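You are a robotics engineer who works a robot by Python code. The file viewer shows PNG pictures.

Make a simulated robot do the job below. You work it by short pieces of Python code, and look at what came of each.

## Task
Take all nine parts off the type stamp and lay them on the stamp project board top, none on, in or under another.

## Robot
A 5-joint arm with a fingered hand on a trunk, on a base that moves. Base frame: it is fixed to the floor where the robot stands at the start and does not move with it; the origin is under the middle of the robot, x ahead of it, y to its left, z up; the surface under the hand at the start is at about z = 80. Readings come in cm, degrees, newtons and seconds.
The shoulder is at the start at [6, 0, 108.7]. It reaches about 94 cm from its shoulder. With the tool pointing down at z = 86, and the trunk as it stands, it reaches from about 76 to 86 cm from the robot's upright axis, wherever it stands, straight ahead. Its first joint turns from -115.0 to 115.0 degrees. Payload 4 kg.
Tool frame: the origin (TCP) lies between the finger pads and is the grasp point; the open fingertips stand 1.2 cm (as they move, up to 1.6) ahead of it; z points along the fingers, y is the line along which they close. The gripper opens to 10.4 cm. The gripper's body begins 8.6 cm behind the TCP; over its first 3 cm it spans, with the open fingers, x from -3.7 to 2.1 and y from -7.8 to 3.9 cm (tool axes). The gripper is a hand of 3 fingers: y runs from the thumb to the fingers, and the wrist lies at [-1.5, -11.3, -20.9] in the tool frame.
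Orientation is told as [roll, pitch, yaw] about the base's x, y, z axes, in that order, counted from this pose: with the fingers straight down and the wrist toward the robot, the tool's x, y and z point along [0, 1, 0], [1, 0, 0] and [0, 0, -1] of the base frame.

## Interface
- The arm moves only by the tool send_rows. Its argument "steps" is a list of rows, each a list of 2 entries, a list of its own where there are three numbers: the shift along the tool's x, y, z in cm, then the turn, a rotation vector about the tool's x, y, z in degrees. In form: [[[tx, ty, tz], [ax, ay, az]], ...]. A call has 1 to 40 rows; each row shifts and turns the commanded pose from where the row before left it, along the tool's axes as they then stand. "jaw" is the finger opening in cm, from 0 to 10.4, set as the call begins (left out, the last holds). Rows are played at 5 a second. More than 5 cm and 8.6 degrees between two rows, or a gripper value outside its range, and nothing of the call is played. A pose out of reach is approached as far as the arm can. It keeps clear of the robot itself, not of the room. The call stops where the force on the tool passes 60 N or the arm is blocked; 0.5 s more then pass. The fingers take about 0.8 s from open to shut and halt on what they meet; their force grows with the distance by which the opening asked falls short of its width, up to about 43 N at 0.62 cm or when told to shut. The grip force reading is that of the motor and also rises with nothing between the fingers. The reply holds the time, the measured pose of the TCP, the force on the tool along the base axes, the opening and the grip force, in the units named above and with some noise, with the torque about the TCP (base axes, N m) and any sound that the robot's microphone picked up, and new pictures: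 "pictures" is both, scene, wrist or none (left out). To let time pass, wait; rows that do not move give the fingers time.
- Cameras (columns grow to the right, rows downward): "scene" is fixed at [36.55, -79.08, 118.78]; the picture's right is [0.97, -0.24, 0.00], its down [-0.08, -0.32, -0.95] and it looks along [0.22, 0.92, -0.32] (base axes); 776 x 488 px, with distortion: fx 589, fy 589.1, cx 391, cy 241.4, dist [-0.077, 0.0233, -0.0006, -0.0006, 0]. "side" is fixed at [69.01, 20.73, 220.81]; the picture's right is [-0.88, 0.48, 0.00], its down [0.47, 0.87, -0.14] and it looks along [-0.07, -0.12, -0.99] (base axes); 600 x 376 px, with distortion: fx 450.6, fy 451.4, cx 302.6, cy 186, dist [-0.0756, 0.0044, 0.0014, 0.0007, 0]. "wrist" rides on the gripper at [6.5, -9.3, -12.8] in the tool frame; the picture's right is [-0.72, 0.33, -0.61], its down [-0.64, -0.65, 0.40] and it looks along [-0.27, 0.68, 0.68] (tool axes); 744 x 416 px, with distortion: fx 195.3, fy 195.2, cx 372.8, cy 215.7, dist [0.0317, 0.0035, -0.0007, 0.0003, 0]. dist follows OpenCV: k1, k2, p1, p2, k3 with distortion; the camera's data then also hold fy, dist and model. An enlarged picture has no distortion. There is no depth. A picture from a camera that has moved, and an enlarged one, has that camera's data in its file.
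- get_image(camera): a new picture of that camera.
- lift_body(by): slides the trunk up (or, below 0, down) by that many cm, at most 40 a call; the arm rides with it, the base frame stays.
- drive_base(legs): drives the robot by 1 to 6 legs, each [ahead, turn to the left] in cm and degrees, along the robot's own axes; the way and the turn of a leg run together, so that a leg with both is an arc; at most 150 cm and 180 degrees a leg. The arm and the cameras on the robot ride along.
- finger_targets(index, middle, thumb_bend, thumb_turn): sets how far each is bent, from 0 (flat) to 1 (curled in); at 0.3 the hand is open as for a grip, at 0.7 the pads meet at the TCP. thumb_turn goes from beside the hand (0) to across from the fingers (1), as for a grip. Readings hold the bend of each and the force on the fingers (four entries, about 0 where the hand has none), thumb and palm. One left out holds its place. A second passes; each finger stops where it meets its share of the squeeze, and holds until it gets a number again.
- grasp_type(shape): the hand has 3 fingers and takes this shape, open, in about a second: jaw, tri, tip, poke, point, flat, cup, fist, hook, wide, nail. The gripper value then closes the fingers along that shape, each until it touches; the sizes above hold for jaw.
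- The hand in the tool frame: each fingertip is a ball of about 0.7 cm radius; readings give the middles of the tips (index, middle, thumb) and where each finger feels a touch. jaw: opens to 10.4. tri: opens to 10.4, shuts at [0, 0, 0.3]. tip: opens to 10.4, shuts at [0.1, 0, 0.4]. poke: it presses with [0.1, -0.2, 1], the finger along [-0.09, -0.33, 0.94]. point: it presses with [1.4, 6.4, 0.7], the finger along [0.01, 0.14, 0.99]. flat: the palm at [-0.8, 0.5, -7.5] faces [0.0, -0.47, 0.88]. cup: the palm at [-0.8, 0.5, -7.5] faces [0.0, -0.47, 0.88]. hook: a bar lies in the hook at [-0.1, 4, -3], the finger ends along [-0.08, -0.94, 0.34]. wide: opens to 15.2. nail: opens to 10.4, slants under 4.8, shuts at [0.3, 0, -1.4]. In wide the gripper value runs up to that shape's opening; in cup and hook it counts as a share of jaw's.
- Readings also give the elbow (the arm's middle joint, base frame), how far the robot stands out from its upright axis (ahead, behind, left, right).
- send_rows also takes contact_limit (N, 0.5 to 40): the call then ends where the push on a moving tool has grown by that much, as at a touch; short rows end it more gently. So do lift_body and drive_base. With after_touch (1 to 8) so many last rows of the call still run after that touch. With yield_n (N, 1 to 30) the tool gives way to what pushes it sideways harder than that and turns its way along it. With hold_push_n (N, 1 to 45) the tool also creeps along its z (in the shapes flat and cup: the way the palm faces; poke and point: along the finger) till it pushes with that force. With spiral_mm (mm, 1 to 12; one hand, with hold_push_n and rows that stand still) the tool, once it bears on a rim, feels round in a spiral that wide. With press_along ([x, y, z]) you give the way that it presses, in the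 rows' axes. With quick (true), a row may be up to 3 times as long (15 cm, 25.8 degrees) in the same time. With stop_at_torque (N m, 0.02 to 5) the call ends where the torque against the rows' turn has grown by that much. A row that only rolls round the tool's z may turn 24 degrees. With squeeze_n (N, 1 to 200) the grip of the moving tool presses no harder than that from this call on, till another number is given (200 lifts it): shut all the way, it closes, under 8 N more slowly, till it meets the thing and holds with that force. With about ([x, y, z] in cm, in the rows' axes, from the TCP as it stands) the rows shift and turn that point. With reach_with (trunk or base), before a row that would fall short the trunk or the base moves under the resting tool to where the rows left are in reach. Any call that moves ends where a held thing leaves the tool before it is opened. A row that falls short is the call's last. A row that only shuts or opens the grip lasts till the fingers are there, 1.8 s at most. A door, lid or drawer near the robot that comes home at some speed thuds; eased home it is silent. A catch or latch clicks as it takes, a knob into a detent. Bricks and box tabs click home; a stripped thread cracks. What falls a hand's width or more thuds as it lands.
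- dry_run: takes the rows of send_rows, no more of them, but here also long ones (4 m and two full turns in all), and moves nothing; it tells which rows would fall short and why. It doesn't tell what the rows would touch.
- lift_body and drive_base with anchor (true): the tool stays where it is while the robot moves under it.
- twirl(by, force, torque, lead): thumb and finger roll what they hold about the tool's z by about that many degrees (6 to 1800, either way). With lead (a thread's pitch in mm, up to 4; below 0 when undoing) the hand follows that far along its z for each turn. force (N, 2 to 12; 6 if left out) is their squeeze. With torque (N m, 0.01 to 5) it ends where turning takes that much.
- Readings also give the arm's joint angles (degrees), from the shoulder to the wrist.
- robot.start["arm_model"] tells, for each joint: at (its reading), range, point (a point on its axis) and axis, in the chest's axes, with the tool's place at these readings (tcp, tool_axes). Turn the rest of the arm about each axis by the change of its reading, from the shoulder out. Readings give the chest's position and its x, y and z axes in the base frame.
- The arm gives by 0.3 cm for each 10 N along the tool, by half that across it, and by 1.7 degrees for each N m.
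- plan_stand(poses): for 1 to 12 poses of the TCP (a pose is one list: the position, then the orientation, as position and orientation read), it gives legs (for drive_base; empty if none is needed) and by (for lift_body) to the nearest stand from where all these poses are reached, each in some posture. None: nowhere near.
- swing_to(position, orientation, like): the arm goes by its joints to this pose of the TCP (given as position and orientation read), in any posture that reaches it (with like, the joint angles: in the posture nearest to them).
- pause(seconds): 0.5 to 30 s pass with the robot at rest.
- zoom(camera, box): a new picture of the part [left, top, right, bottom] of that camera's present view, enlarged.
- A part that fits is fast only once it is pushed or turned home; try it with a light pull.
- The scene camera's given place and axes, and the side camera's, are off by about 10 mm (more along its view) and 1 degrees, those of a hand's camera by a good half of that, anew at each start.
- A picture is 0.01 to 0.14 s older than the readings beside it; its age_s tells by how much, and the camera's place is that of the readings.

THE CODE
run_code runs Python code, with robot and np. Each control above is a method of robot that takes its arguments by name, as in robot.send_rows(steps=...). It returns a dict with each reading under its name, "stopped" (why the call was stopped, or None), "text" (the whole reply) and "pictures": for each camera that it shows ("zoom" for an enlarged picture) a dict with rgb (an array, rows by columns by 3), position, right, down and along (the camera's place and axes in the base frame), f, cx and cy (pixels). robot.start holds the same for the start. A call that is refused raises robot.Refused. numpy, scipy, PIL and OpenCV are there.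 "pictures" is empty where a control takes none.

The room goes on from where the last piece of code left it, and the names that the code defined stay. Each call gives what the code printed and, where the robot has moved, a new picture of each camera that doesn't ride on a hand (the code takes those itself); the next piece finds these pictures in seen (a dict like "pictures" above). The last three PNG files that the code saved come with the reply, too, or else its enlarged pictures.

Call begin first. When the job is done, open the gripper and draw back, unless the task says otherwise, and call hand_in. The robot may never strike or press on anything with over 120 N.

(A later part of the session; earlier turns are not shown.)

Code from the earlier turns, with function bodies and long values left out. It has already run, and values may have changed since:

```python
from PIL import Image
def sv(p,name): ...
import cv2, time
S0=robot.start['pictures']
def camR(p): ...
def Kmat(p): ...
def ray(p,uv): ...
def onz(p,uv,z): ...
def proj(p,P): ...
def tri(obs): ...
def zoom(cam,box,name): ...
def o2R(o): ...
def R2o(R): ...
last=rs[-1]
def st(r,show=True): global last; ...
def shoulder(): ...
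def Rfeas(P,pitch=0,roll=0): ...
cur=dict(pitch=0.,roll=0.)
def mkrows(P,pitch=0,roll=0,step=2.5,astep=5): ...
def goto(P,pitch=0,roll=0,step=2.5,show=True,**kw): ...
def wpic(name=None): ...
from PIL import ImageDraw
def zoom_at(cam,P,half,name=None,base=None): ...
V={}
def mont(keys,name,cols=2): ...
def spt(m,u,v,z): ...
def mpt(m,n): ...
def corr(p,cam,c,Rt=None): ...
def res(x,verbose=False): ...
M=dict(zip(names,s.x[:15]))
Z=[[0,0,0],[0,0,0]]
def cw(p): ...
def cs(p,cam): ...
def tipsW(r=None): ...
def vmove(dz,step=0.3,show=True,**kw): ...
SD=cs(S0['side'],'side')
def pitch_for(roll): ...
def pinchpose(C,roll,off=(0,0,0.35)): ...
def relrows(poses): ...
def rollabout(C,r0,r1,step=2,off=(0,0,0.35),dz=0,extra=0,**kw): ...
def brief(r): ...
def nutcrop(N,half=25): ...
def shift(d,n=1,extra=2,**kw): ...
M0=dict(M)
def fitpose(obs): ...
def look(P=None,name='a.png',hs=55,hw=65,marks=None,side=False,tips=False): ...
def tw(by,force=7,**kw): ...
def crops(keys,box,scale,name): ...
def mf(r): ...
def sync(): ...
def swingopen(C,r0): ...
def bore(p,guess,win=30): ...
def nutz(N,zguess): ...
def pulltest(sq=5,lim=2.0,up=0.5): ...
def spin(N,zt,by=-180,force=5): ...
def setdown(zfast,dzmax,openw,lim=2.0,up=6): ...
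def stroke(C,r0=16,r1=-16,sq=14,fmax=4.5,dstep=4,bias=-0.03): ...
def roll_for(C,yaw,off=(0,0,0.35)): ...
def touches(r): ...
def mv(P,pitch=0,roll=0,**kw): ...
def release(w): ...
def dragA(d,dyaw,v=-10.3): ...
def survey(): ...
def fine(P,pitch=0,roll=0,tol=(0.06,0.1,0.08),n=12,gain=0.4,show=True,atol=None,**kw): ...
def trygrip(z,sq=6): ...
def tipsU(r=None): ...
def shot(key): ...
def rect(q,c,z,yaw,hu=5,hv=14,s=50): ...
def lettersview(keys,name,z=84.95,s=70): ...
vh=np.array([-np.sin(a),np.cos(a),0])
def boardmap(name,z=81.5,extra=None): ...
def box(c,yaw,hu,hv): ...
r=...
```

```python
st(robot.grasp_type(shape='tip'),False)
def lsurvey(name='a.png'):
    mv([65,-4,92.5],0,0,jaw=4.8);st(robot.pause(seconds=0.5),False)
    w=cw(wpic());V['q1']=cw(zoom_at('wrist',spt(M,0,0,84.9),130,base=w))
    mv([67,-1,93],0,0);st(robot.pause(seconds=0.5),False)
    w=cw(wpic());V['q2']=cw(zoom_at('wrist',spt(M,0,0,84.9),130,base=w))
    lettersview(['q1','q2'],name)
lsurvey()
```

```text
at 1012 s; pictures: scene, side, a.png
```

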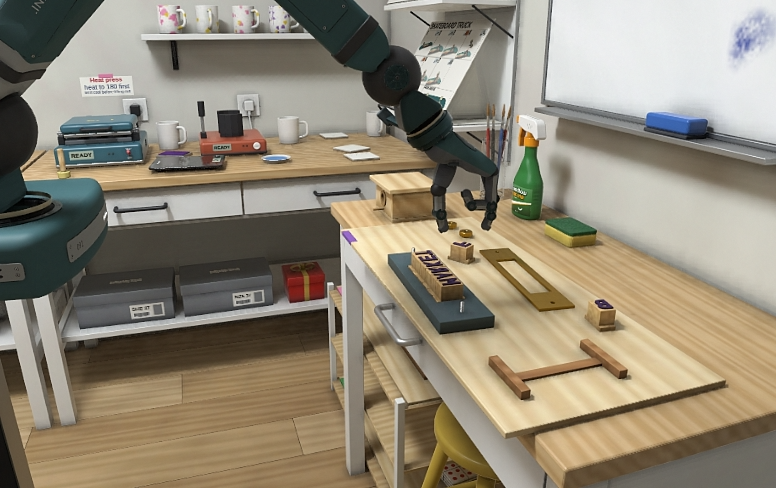

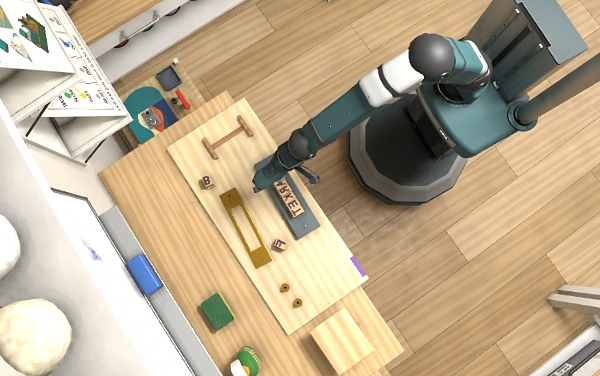

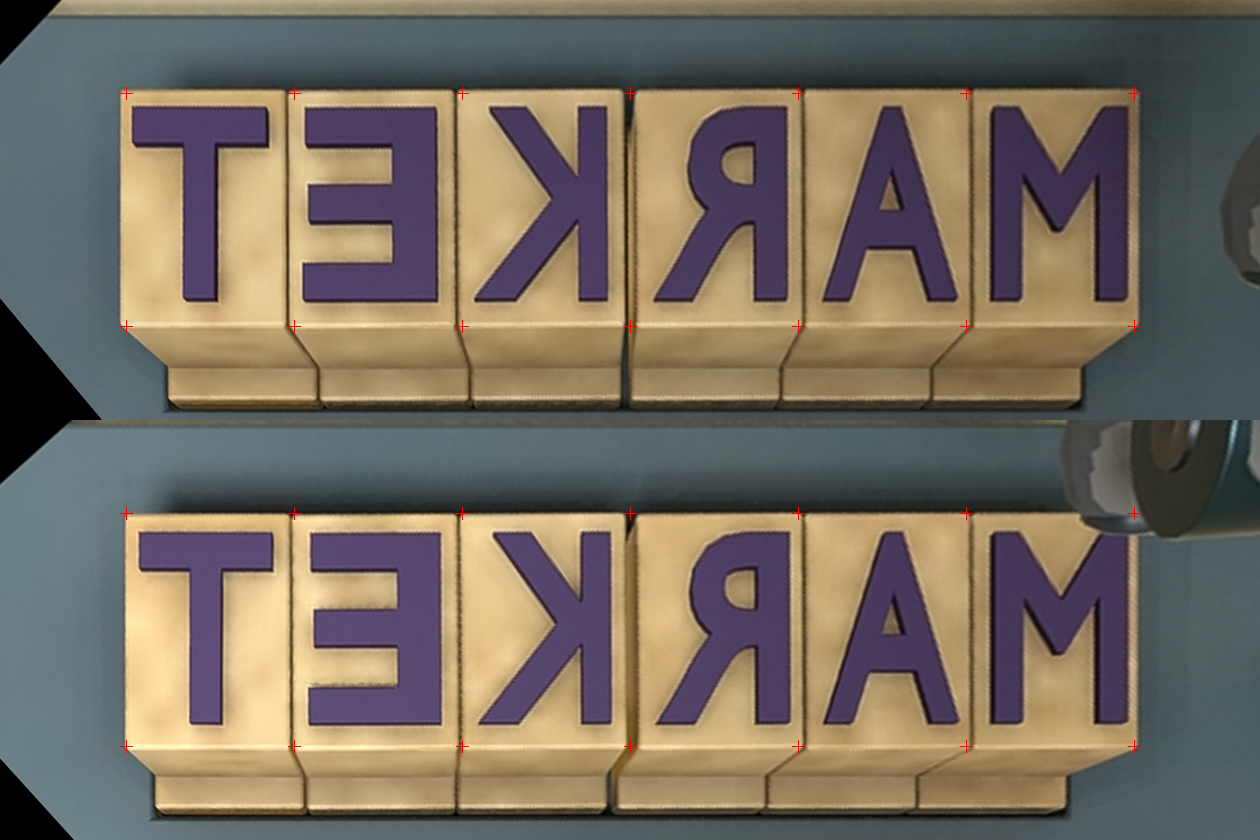

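```python
def pol(r,a): return np.array([6+r*np.cos(np.radians(a)),r*np.sin(np.radians(a))])
LV=dict(M=-6.07,A=-3.68,R=-1.28,K=1.28,E=3.67,T=6.05)
DEST=dict(M=pol(70.3,27.3),A=pol(70.3,23.2),R=pol(70.3,19.1),K=pol(62.3,30.3),E=pol(62.3,25.8),T=pol(62.3,21.3))
def pick(L):
    C=spt(M,0,LV[L],84.15)
    ro=roll_for(C,M['yaw']);P,pi,R=pinchpose(C,ro)
    sync();mv([P[0],P[1],90],pi,ro,jaw=4.7);mv(P+[0,0,2.4],pi,ro,step=0.8,contact_limit=3);fine(P+[0,0,2.4],pi,ro,tol=0.18,show=False)
    r=mv(P+[0,0,0.05],pi,ro,step=0.3,contact_limit=3)
    if r['stopped']: return False
    fine(P,pi,ro,contact_limit=3,tol=(0.1,0.12,0.12),n=20,show=False)
    r=st(robot.send_rows(steps=[Z]*7,jaw=0,squeeze_n=6),False)
    print(L,'gap',r['finger_gap'],r['finger_force'],mf(r),touches(r))
    if not 2.6<r['finger_gap']<3.5: return False
    r=vmove(0.9,0.15,show=False,contact_limit=3)
    if r['stopped']: brief(r);return False
    v=o2R(last['orientation']).T@(np.array([0,0,0.2])-0.1*vh)
    r=st(robot.send_rows(steps=[[v.tolist(),[0,0,0]]]*4,contact_limit=3),False)
    if r['stopped']: brief(r);return False
    p=np.array(last['position']);r=mv([p[0],p[1],90.5],pi,ro,step=0.7)
    print('lifted',r['position'],r['finger_gap'],r['stopped'])
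    return not r['stopped'] and r['finger_gap']>2.5
def place(L):
    d=DEST[L];pi,ro=cur['pitch'],cur['roll']
    r=mv([d[0],d[1],90.5],pi,ro,step=2)
    if r['stopped']: return False
    r=mv([d[0],d[1],85.5],pi,ro,step=1);fine([d[0],d[1],85.3],pi,ro,tol=0.25,show=False)
    r=setdown(83.9,1.2,4.5)
    if not r['stopped'] or r['position'][2]>83.7: return False
    st(robot.pause(seconds=1),False)
    p=np.array(last['position']);mv(p+[0,0,2.4],pi,ro,step=0.4,contact_limit=3);mv([p[0],p[1],91],pi,ro)
    return True
if pick('M'):
    look(np.array(last['position'])-[0,0,3],hs=75,hw=110,name='a.png')
    print(place('M'))
look([DEST['M'][0],DEST['M'][1],83],hs=70,hw=110,name='b.png')
```

```text
M gap 2.92 6.3 [-0.11  0.11  0.08] [[0.14, -0.49, 0.0], None, [-0.02, 0.66, -0.03]]
lifted [64.14, -3.51, 90.35] 2.83 None
P [68.32, 32.16, 83.29] O [-5.2, 0.3, 33.3] F [-0.3, -0.2, 0.7] T [0.01, 0.04, 0.01] ff [6.4, 0.0, 0.1, 0.1, 6.5, 0.0] tips [-0.01, 1.99, 0.4] [0.05, -2.44, 0.3] touch [[-0.07, 1.64, 0.4], None, [0.13, -1.75, 0.32]] stopped in row 11: the force on the tool changed by as much as was asked; the commanded pose now lies on the row's line, as far along as the tool got
True
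at 1043 s; pictures: scene, side, a.png, b.png
```

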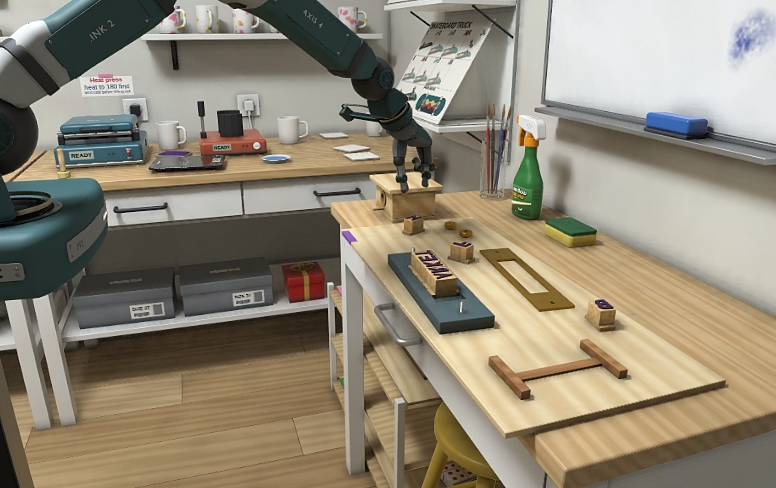

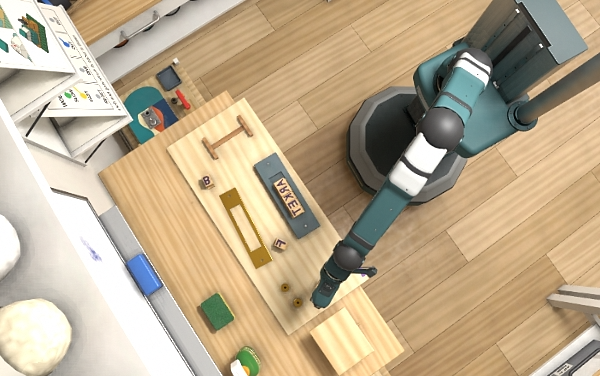

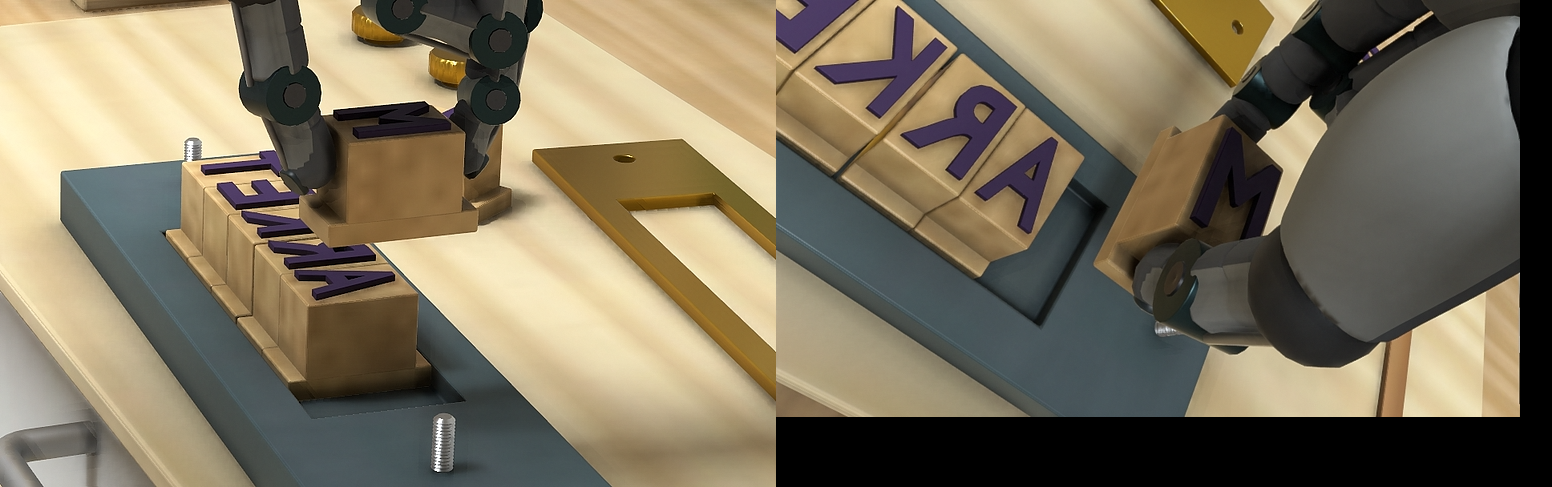

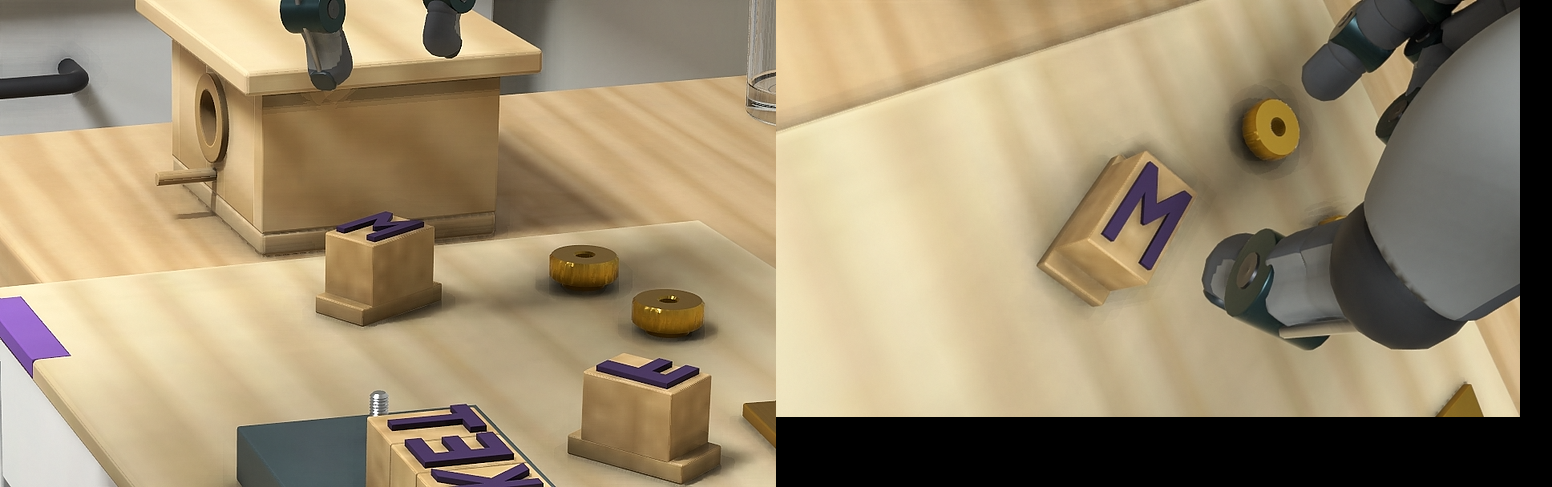

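```python
for L in 'AR':
    if not pick(L): print('pick failed',L);break
    if not place(L): print('place failed',L);break
look([DEST['A'][0],DEST['A'][1],83],hs=70,hw=110,name='b.png')
lsurvey('a.png')
```

```text
A gap 2.85 6.3 [0.09 0.03 0.06] [[-0.02, -0.48, -0.04], None, [0.04, 0.57, 0.04]]
lifted [64.04, -1.3, 90.6] 2.72 None
P [70.59, 27.67, 83.32] O [-3.5, 0.2, 26.8] F [-0.4, 0.0, 0.7] T [0.0, -0.01, 0.01] ff [6.4, 0.0, 0.1, 0.1, 6.3, 0.0] tips [-0.03, 2.11, 0.37] [-0.01, -2.41, 0.24] touch [[0.02, 1.64, 0.39], None, [-0.03, -1.85, 0.22]] stopped in row 10: the force on the tool changed by as much as was asked; the commanded pose now lies on the row's line, as far along as the tool got
R gap 2.71 6.1 [0.75 0.12 0.17] [[0.16, -0.43, -0.01], None, [-0.1, 0.42, 0.01]]
lifted [63.92, 1.06, 90.71] 2.72 None
P [72.46, 22.9, 83.07] O [-1.6, 0.0, 20.3] F [0.2, -0.8, 0.9] T [0.02, -0.02, -0.02] ff [6.5, 0.1, 0.0, 0.1, 6.6, 0.1] tips [0.02, 2.04, 0.38] [0.01, -2.45, 0.29] touch [[-0.04, 1.64, 0.36], None, [0.01, -1.83, 0.28]] stopped in row 13: the force on the tool changed by as much as was asked; the commanded pose now lies on the row's line, as far along as the tool got
at 1109 s; pictures: scene, side, b.png, a.png
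```

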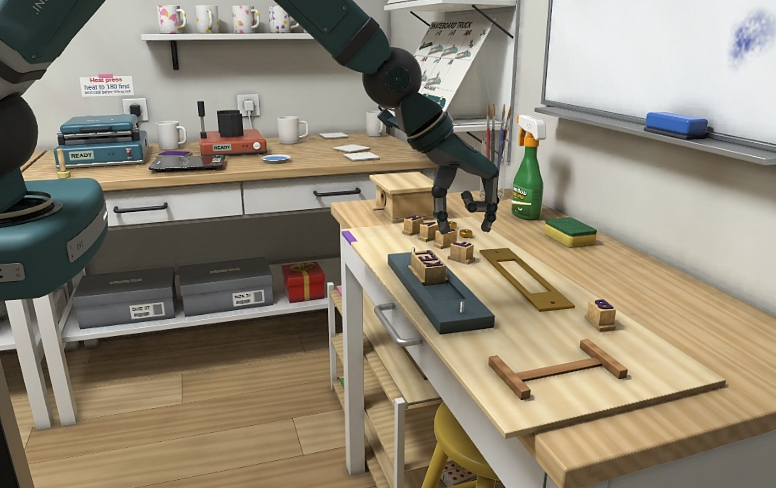

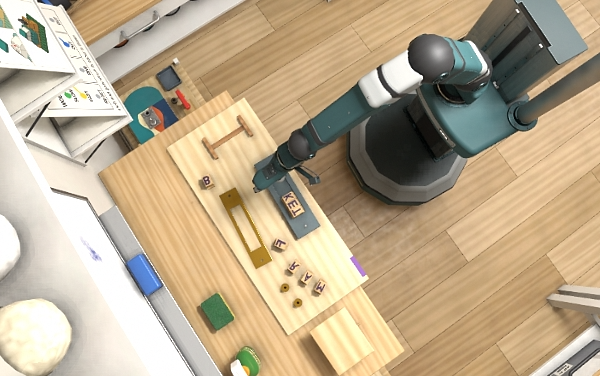

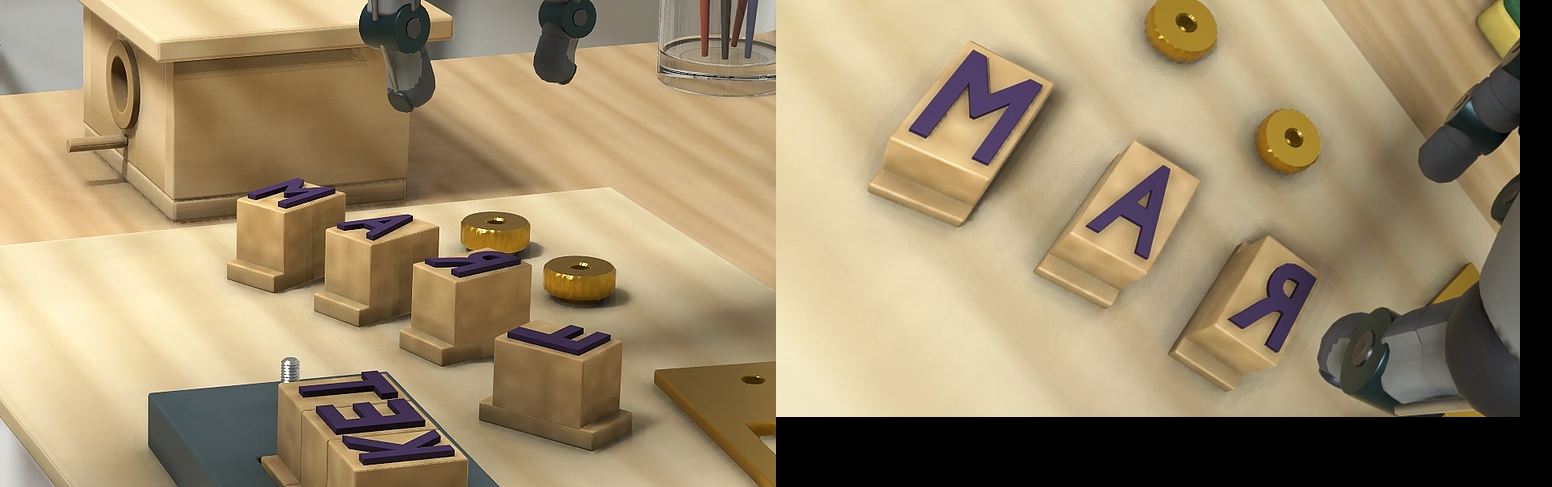

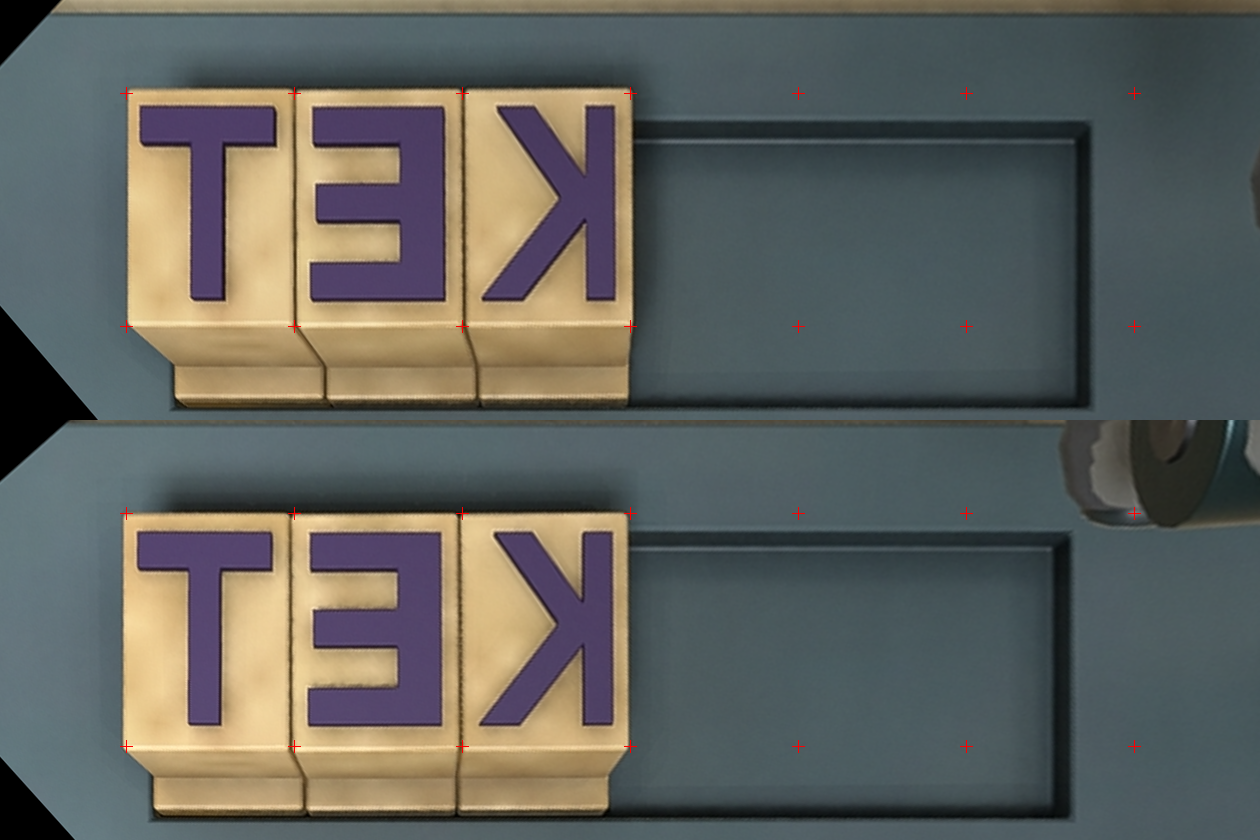

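```python
LV.update(K=1.2,E=3.6,T=6.0)
for L in 'KET':
    if not pick(L): print('pick failed',L);break
    if not place(L): print('place failed',L);break
look([DEST['E'][0]+3,DEST['E'][1],83],hs=80,hw=150,name='b.png')
```

```text
K gap 2.6 5.7 [ 0.49  0.09 -0.04] [[0.1, -0.49, 0.08], None, [-0.1, 0.54, -0.07]]
pick failed K
at 1117 s; pictures: scene, side, b.png
```

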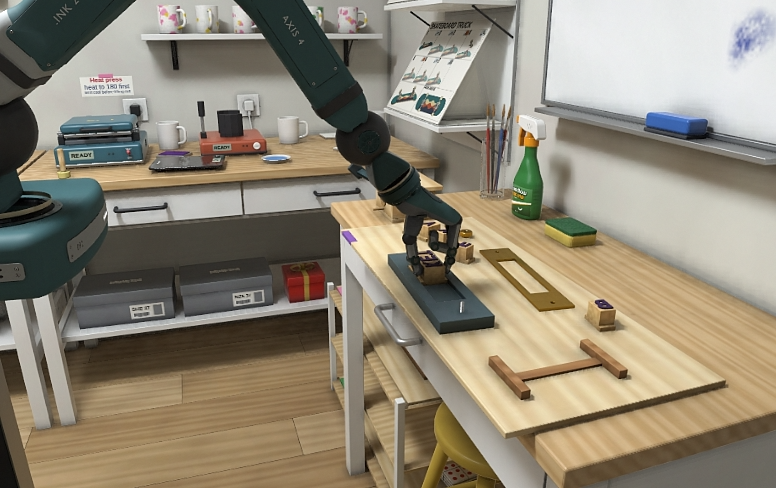

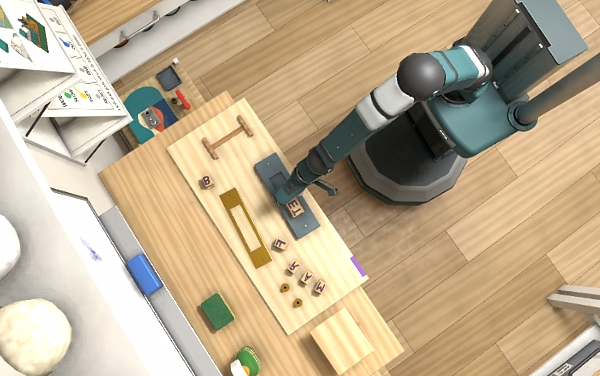

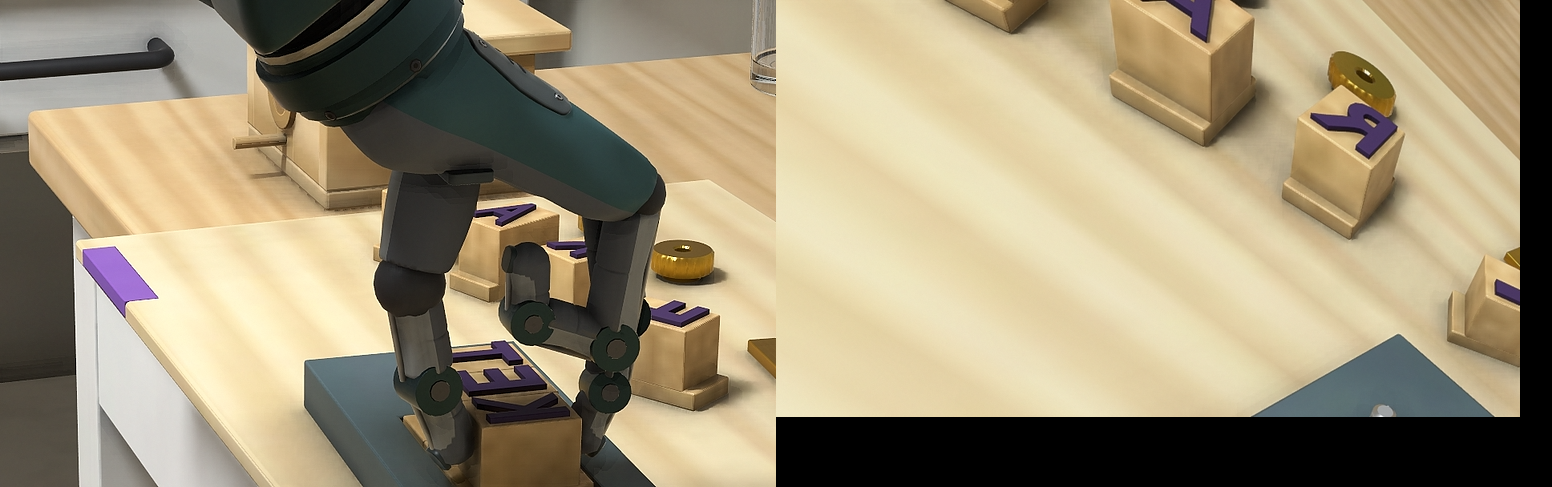

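```python
def liftout():
    pi,ro=cur['pitch'],cur['roll']
    r=vmove(0.9,0.15,show=False,contact_limit=3)
    if r['stopped']: brief(r);return False
    v=o2R(last['orientation']).T@(np.array([0,0,0.2])-0.1*vh)
    r=st(robot.send_rows(steps=[[v.tolist(),[0,0,0]]]*4,contact_limit=3),False)
    if r['stopped']: brief(r);return False
    p=np.array(last['position']);r=mv([p[0],p[1],90.5],pi,ro,step=0.7)
    print('lifted',r['position'],r['finger_gap'],r['stopped'],touches(r))
    return not r['stopped'] and r['finger_gap']>2.3
def pick(L):
    C=spt(M,0,LV[L],84.15)
    ro=roll_for(C,M['yaw']);P,pi,R=pinchpose(C,ro)
    sync();mv([P[0],P[1],90],pi,ro,jaw=4.7);mv(P+[0,0,2.4],pi,ro,step=0.8,contact_limit=3);fine(P+[0,0,2.4],pi,ro,tol=0.18,show=False)
    r=mv(P+[0,0,0.05],pi,ro,step=0.3,contact_limit=3)
    if r['stopped']: return False
    fine(P,pi,ro,contact_limit=3,tol=(0.1,0.12,0.12),n=20,show=False)
    r=st(robot.send_rows(steps=[Z]*7,jaw=0,squeeze_n=6),False)
    print(L,'gap',r['finger_gap'],r['finger_force'],mf(r),touches(r))
    if not 2.35<r['finger_gap']<3.5: return False
    return liftout()
if liftout() and place('K'):
    for L in 'ET':
        if not pick(L): print('pick failed',L);break
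        if not place(L): print('place failed',L);break
look([DEST['E'][0]+3,DEST['E'][1],83],hs=80,hw=150,name='b.png')
```

```text
lifted [63.77, 3.55, 90.58] 2.6 None [[0.1, -0.44, 0.09], None, [0.01, 0.59, -0.07]]
P [59.95, 31.43, 83.35] O [-0.3, -0.3, 29.3] F [-0.6, 0.1, 0.9] T [-0.04, 0.05, 0.0] ff [7.1, 0.0, 0.1, 0.0, 7.3, 0.0] tips [0.06, 1.95, 0.39] [-0.24, -2.34, 0.34] touch [[-0.02, 1.52, 0.47], None, [-0.11, -1.9, 0.3]] stopped in row 11: the force on the tool changed by as much as was asked; the commanded pose now lies on the row's line, as far along as the tool got
E gap 2.79 5.8 [ 0.   -0.08  0.16] [[-0.03, -0.42, 0.03], None, [-0.01, 0.61, 0.0]]
lifted [63.67, 6.03, 90.65] 2.79 None [[0.03, -0.4, 0.09], None, [0.06, 0.52, -0.02]]
P [62.16, 27.26, 83.16] O [1.5, 0.1, 22.3] F [-0.7, -0.2, 1.6] T [0.0, 0.01, 0.02] ff [5.5, 0.0, 0.0, 0.0, 5.6, 0.0] tips [0.07, 1.92, 0.4] [0.0, -2.5, 0.23] touch [[0.11, 1.53, 0.39], None, [0.04, -1.85, 0.18]] stopped in row 11: the force on the tool changed by as much as was asked; the commanded pose now lies on the row's line, as far along as the tool got
T gap 3.14 6.2 [ 0.1   0.02 -0.08] [[0.03, -0.46, -0.1], None, [-0.11, 0.46, -0.05]]
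lifted [63.87, 8.33, 90.61] 3.13 None [[0.01, -0.46, -0.05], None, [-0.01, 0.48, 0.06]]
P [63.98, 22.79, 83.16] O [3.0, 0.1, 15.8] F [-0.4, -0.9, 1.0] T [0.03, 0.0, 0.0] ff [4.9, 0.0, 0.1, 0.0, 5.1, 0.1] tips [-0.05, 2.06, 0.45] [0.04, -2.28, 0.34] touch [[-0.06, 1.63, 0.39], None, [-0.06, -1.86, 0.3]] stopped in row 12: the force on the tool changed by as much as was asked; the commanded pose now lies on the row's line, as far along as the tool got
at 1196 s; pictures: scene, side, b.png
```

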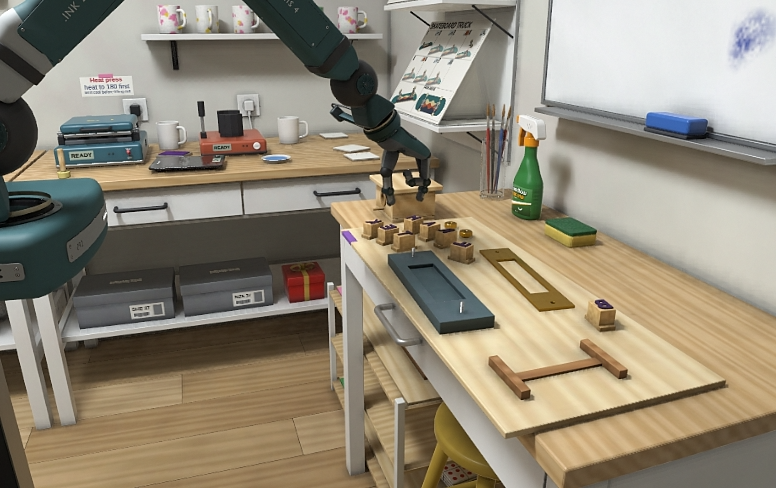

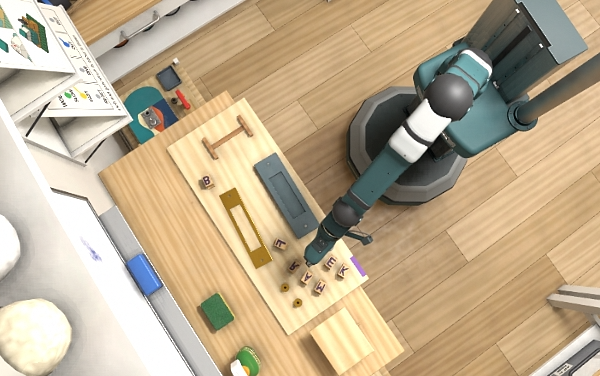

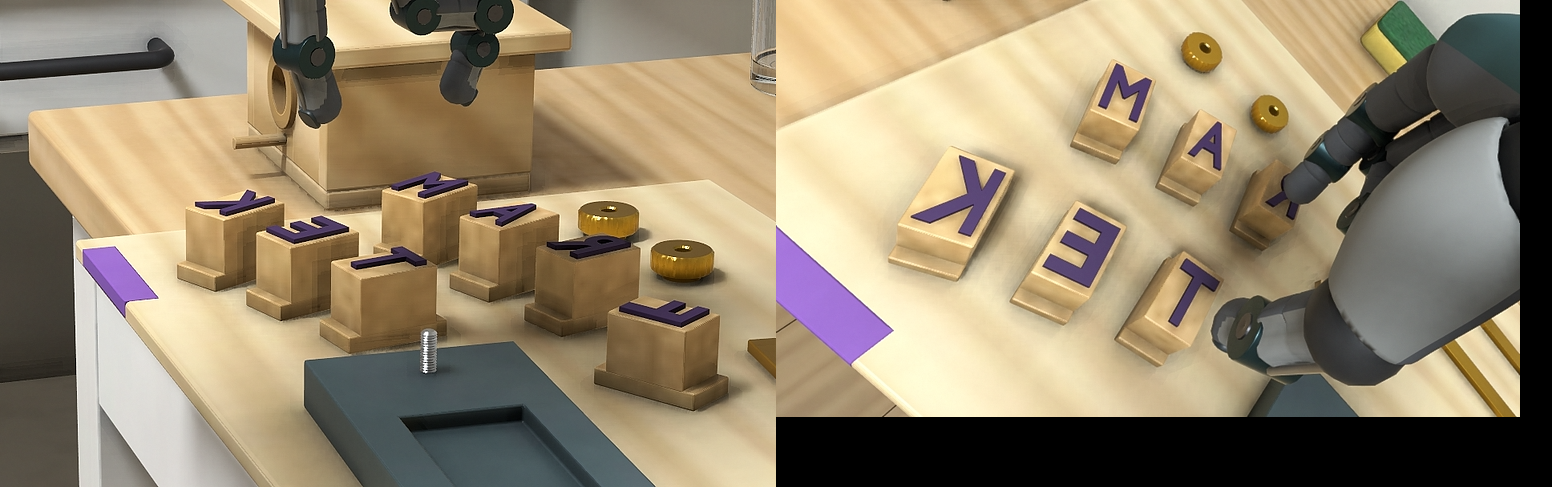

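```python
sync();mv([64,21,100]);st(robot.grasp_type(shape='jaw'),False)
mv([52,-22,106],jaw=10.4);st(robot.pause(seconds=3))
boardmap('a.png',81.5,[box((M0['cx'],M0['cy']),M0['yaw'],3.96,13.4)])
zoom('scene',[330,180,650,410],'b.png')
now=robot.get_image(camera='scene')['pictures']['scene']['rgb'].astype(float)
d=np.abs(cv2.GaussianBlur(now,(0,0),1)-cv2.GaussianBlur(S0['scene']['rgb'].astype(float),(0,0),1)).max(2)
Image.fromarray(np.clip(d*4,0,255).astype(np.uint8)).save('c.png')
```

```text
t 1205.7 P [52.24, -22.2, 105.77] O [0.1, 0.1, -27.4] F [-0.4, -0.8, -1.0] gap 10.38 ff 0.1 stop None
at 1206 s; pictures: scene, side, a.png, b.png, c.png
```

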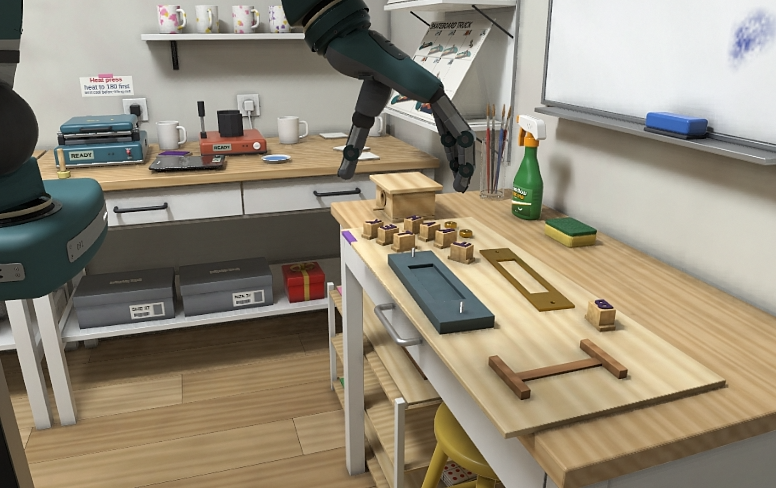

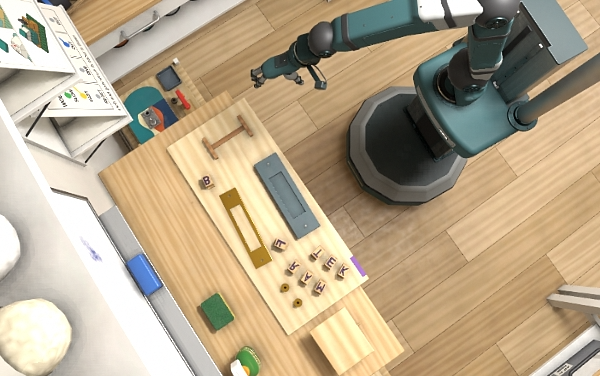

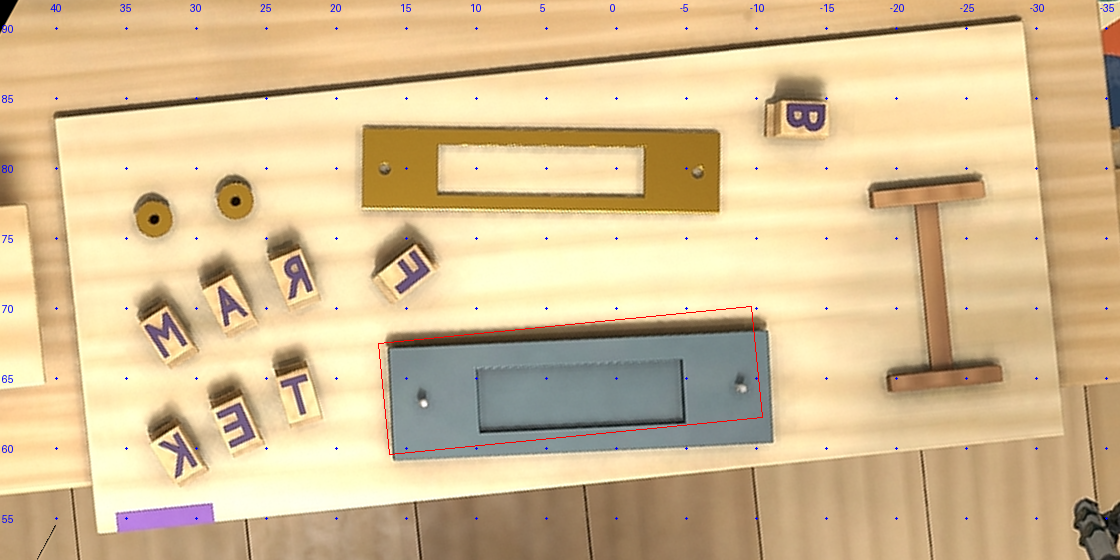

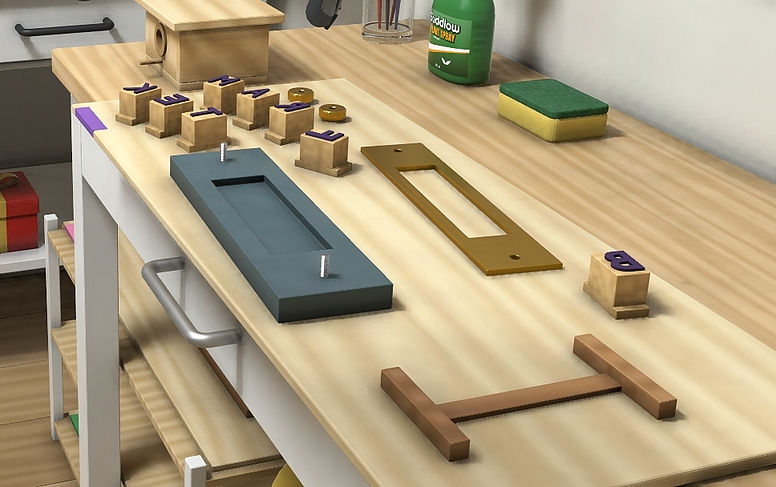

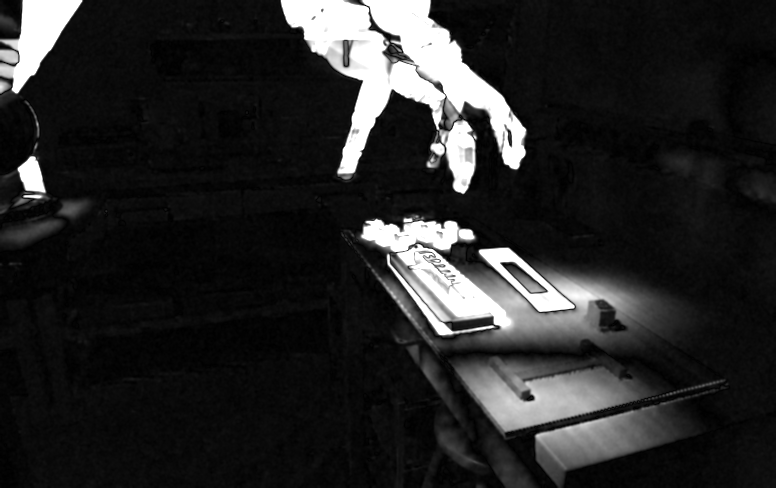

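Request:
hand_in()

```text
Handed in.
```

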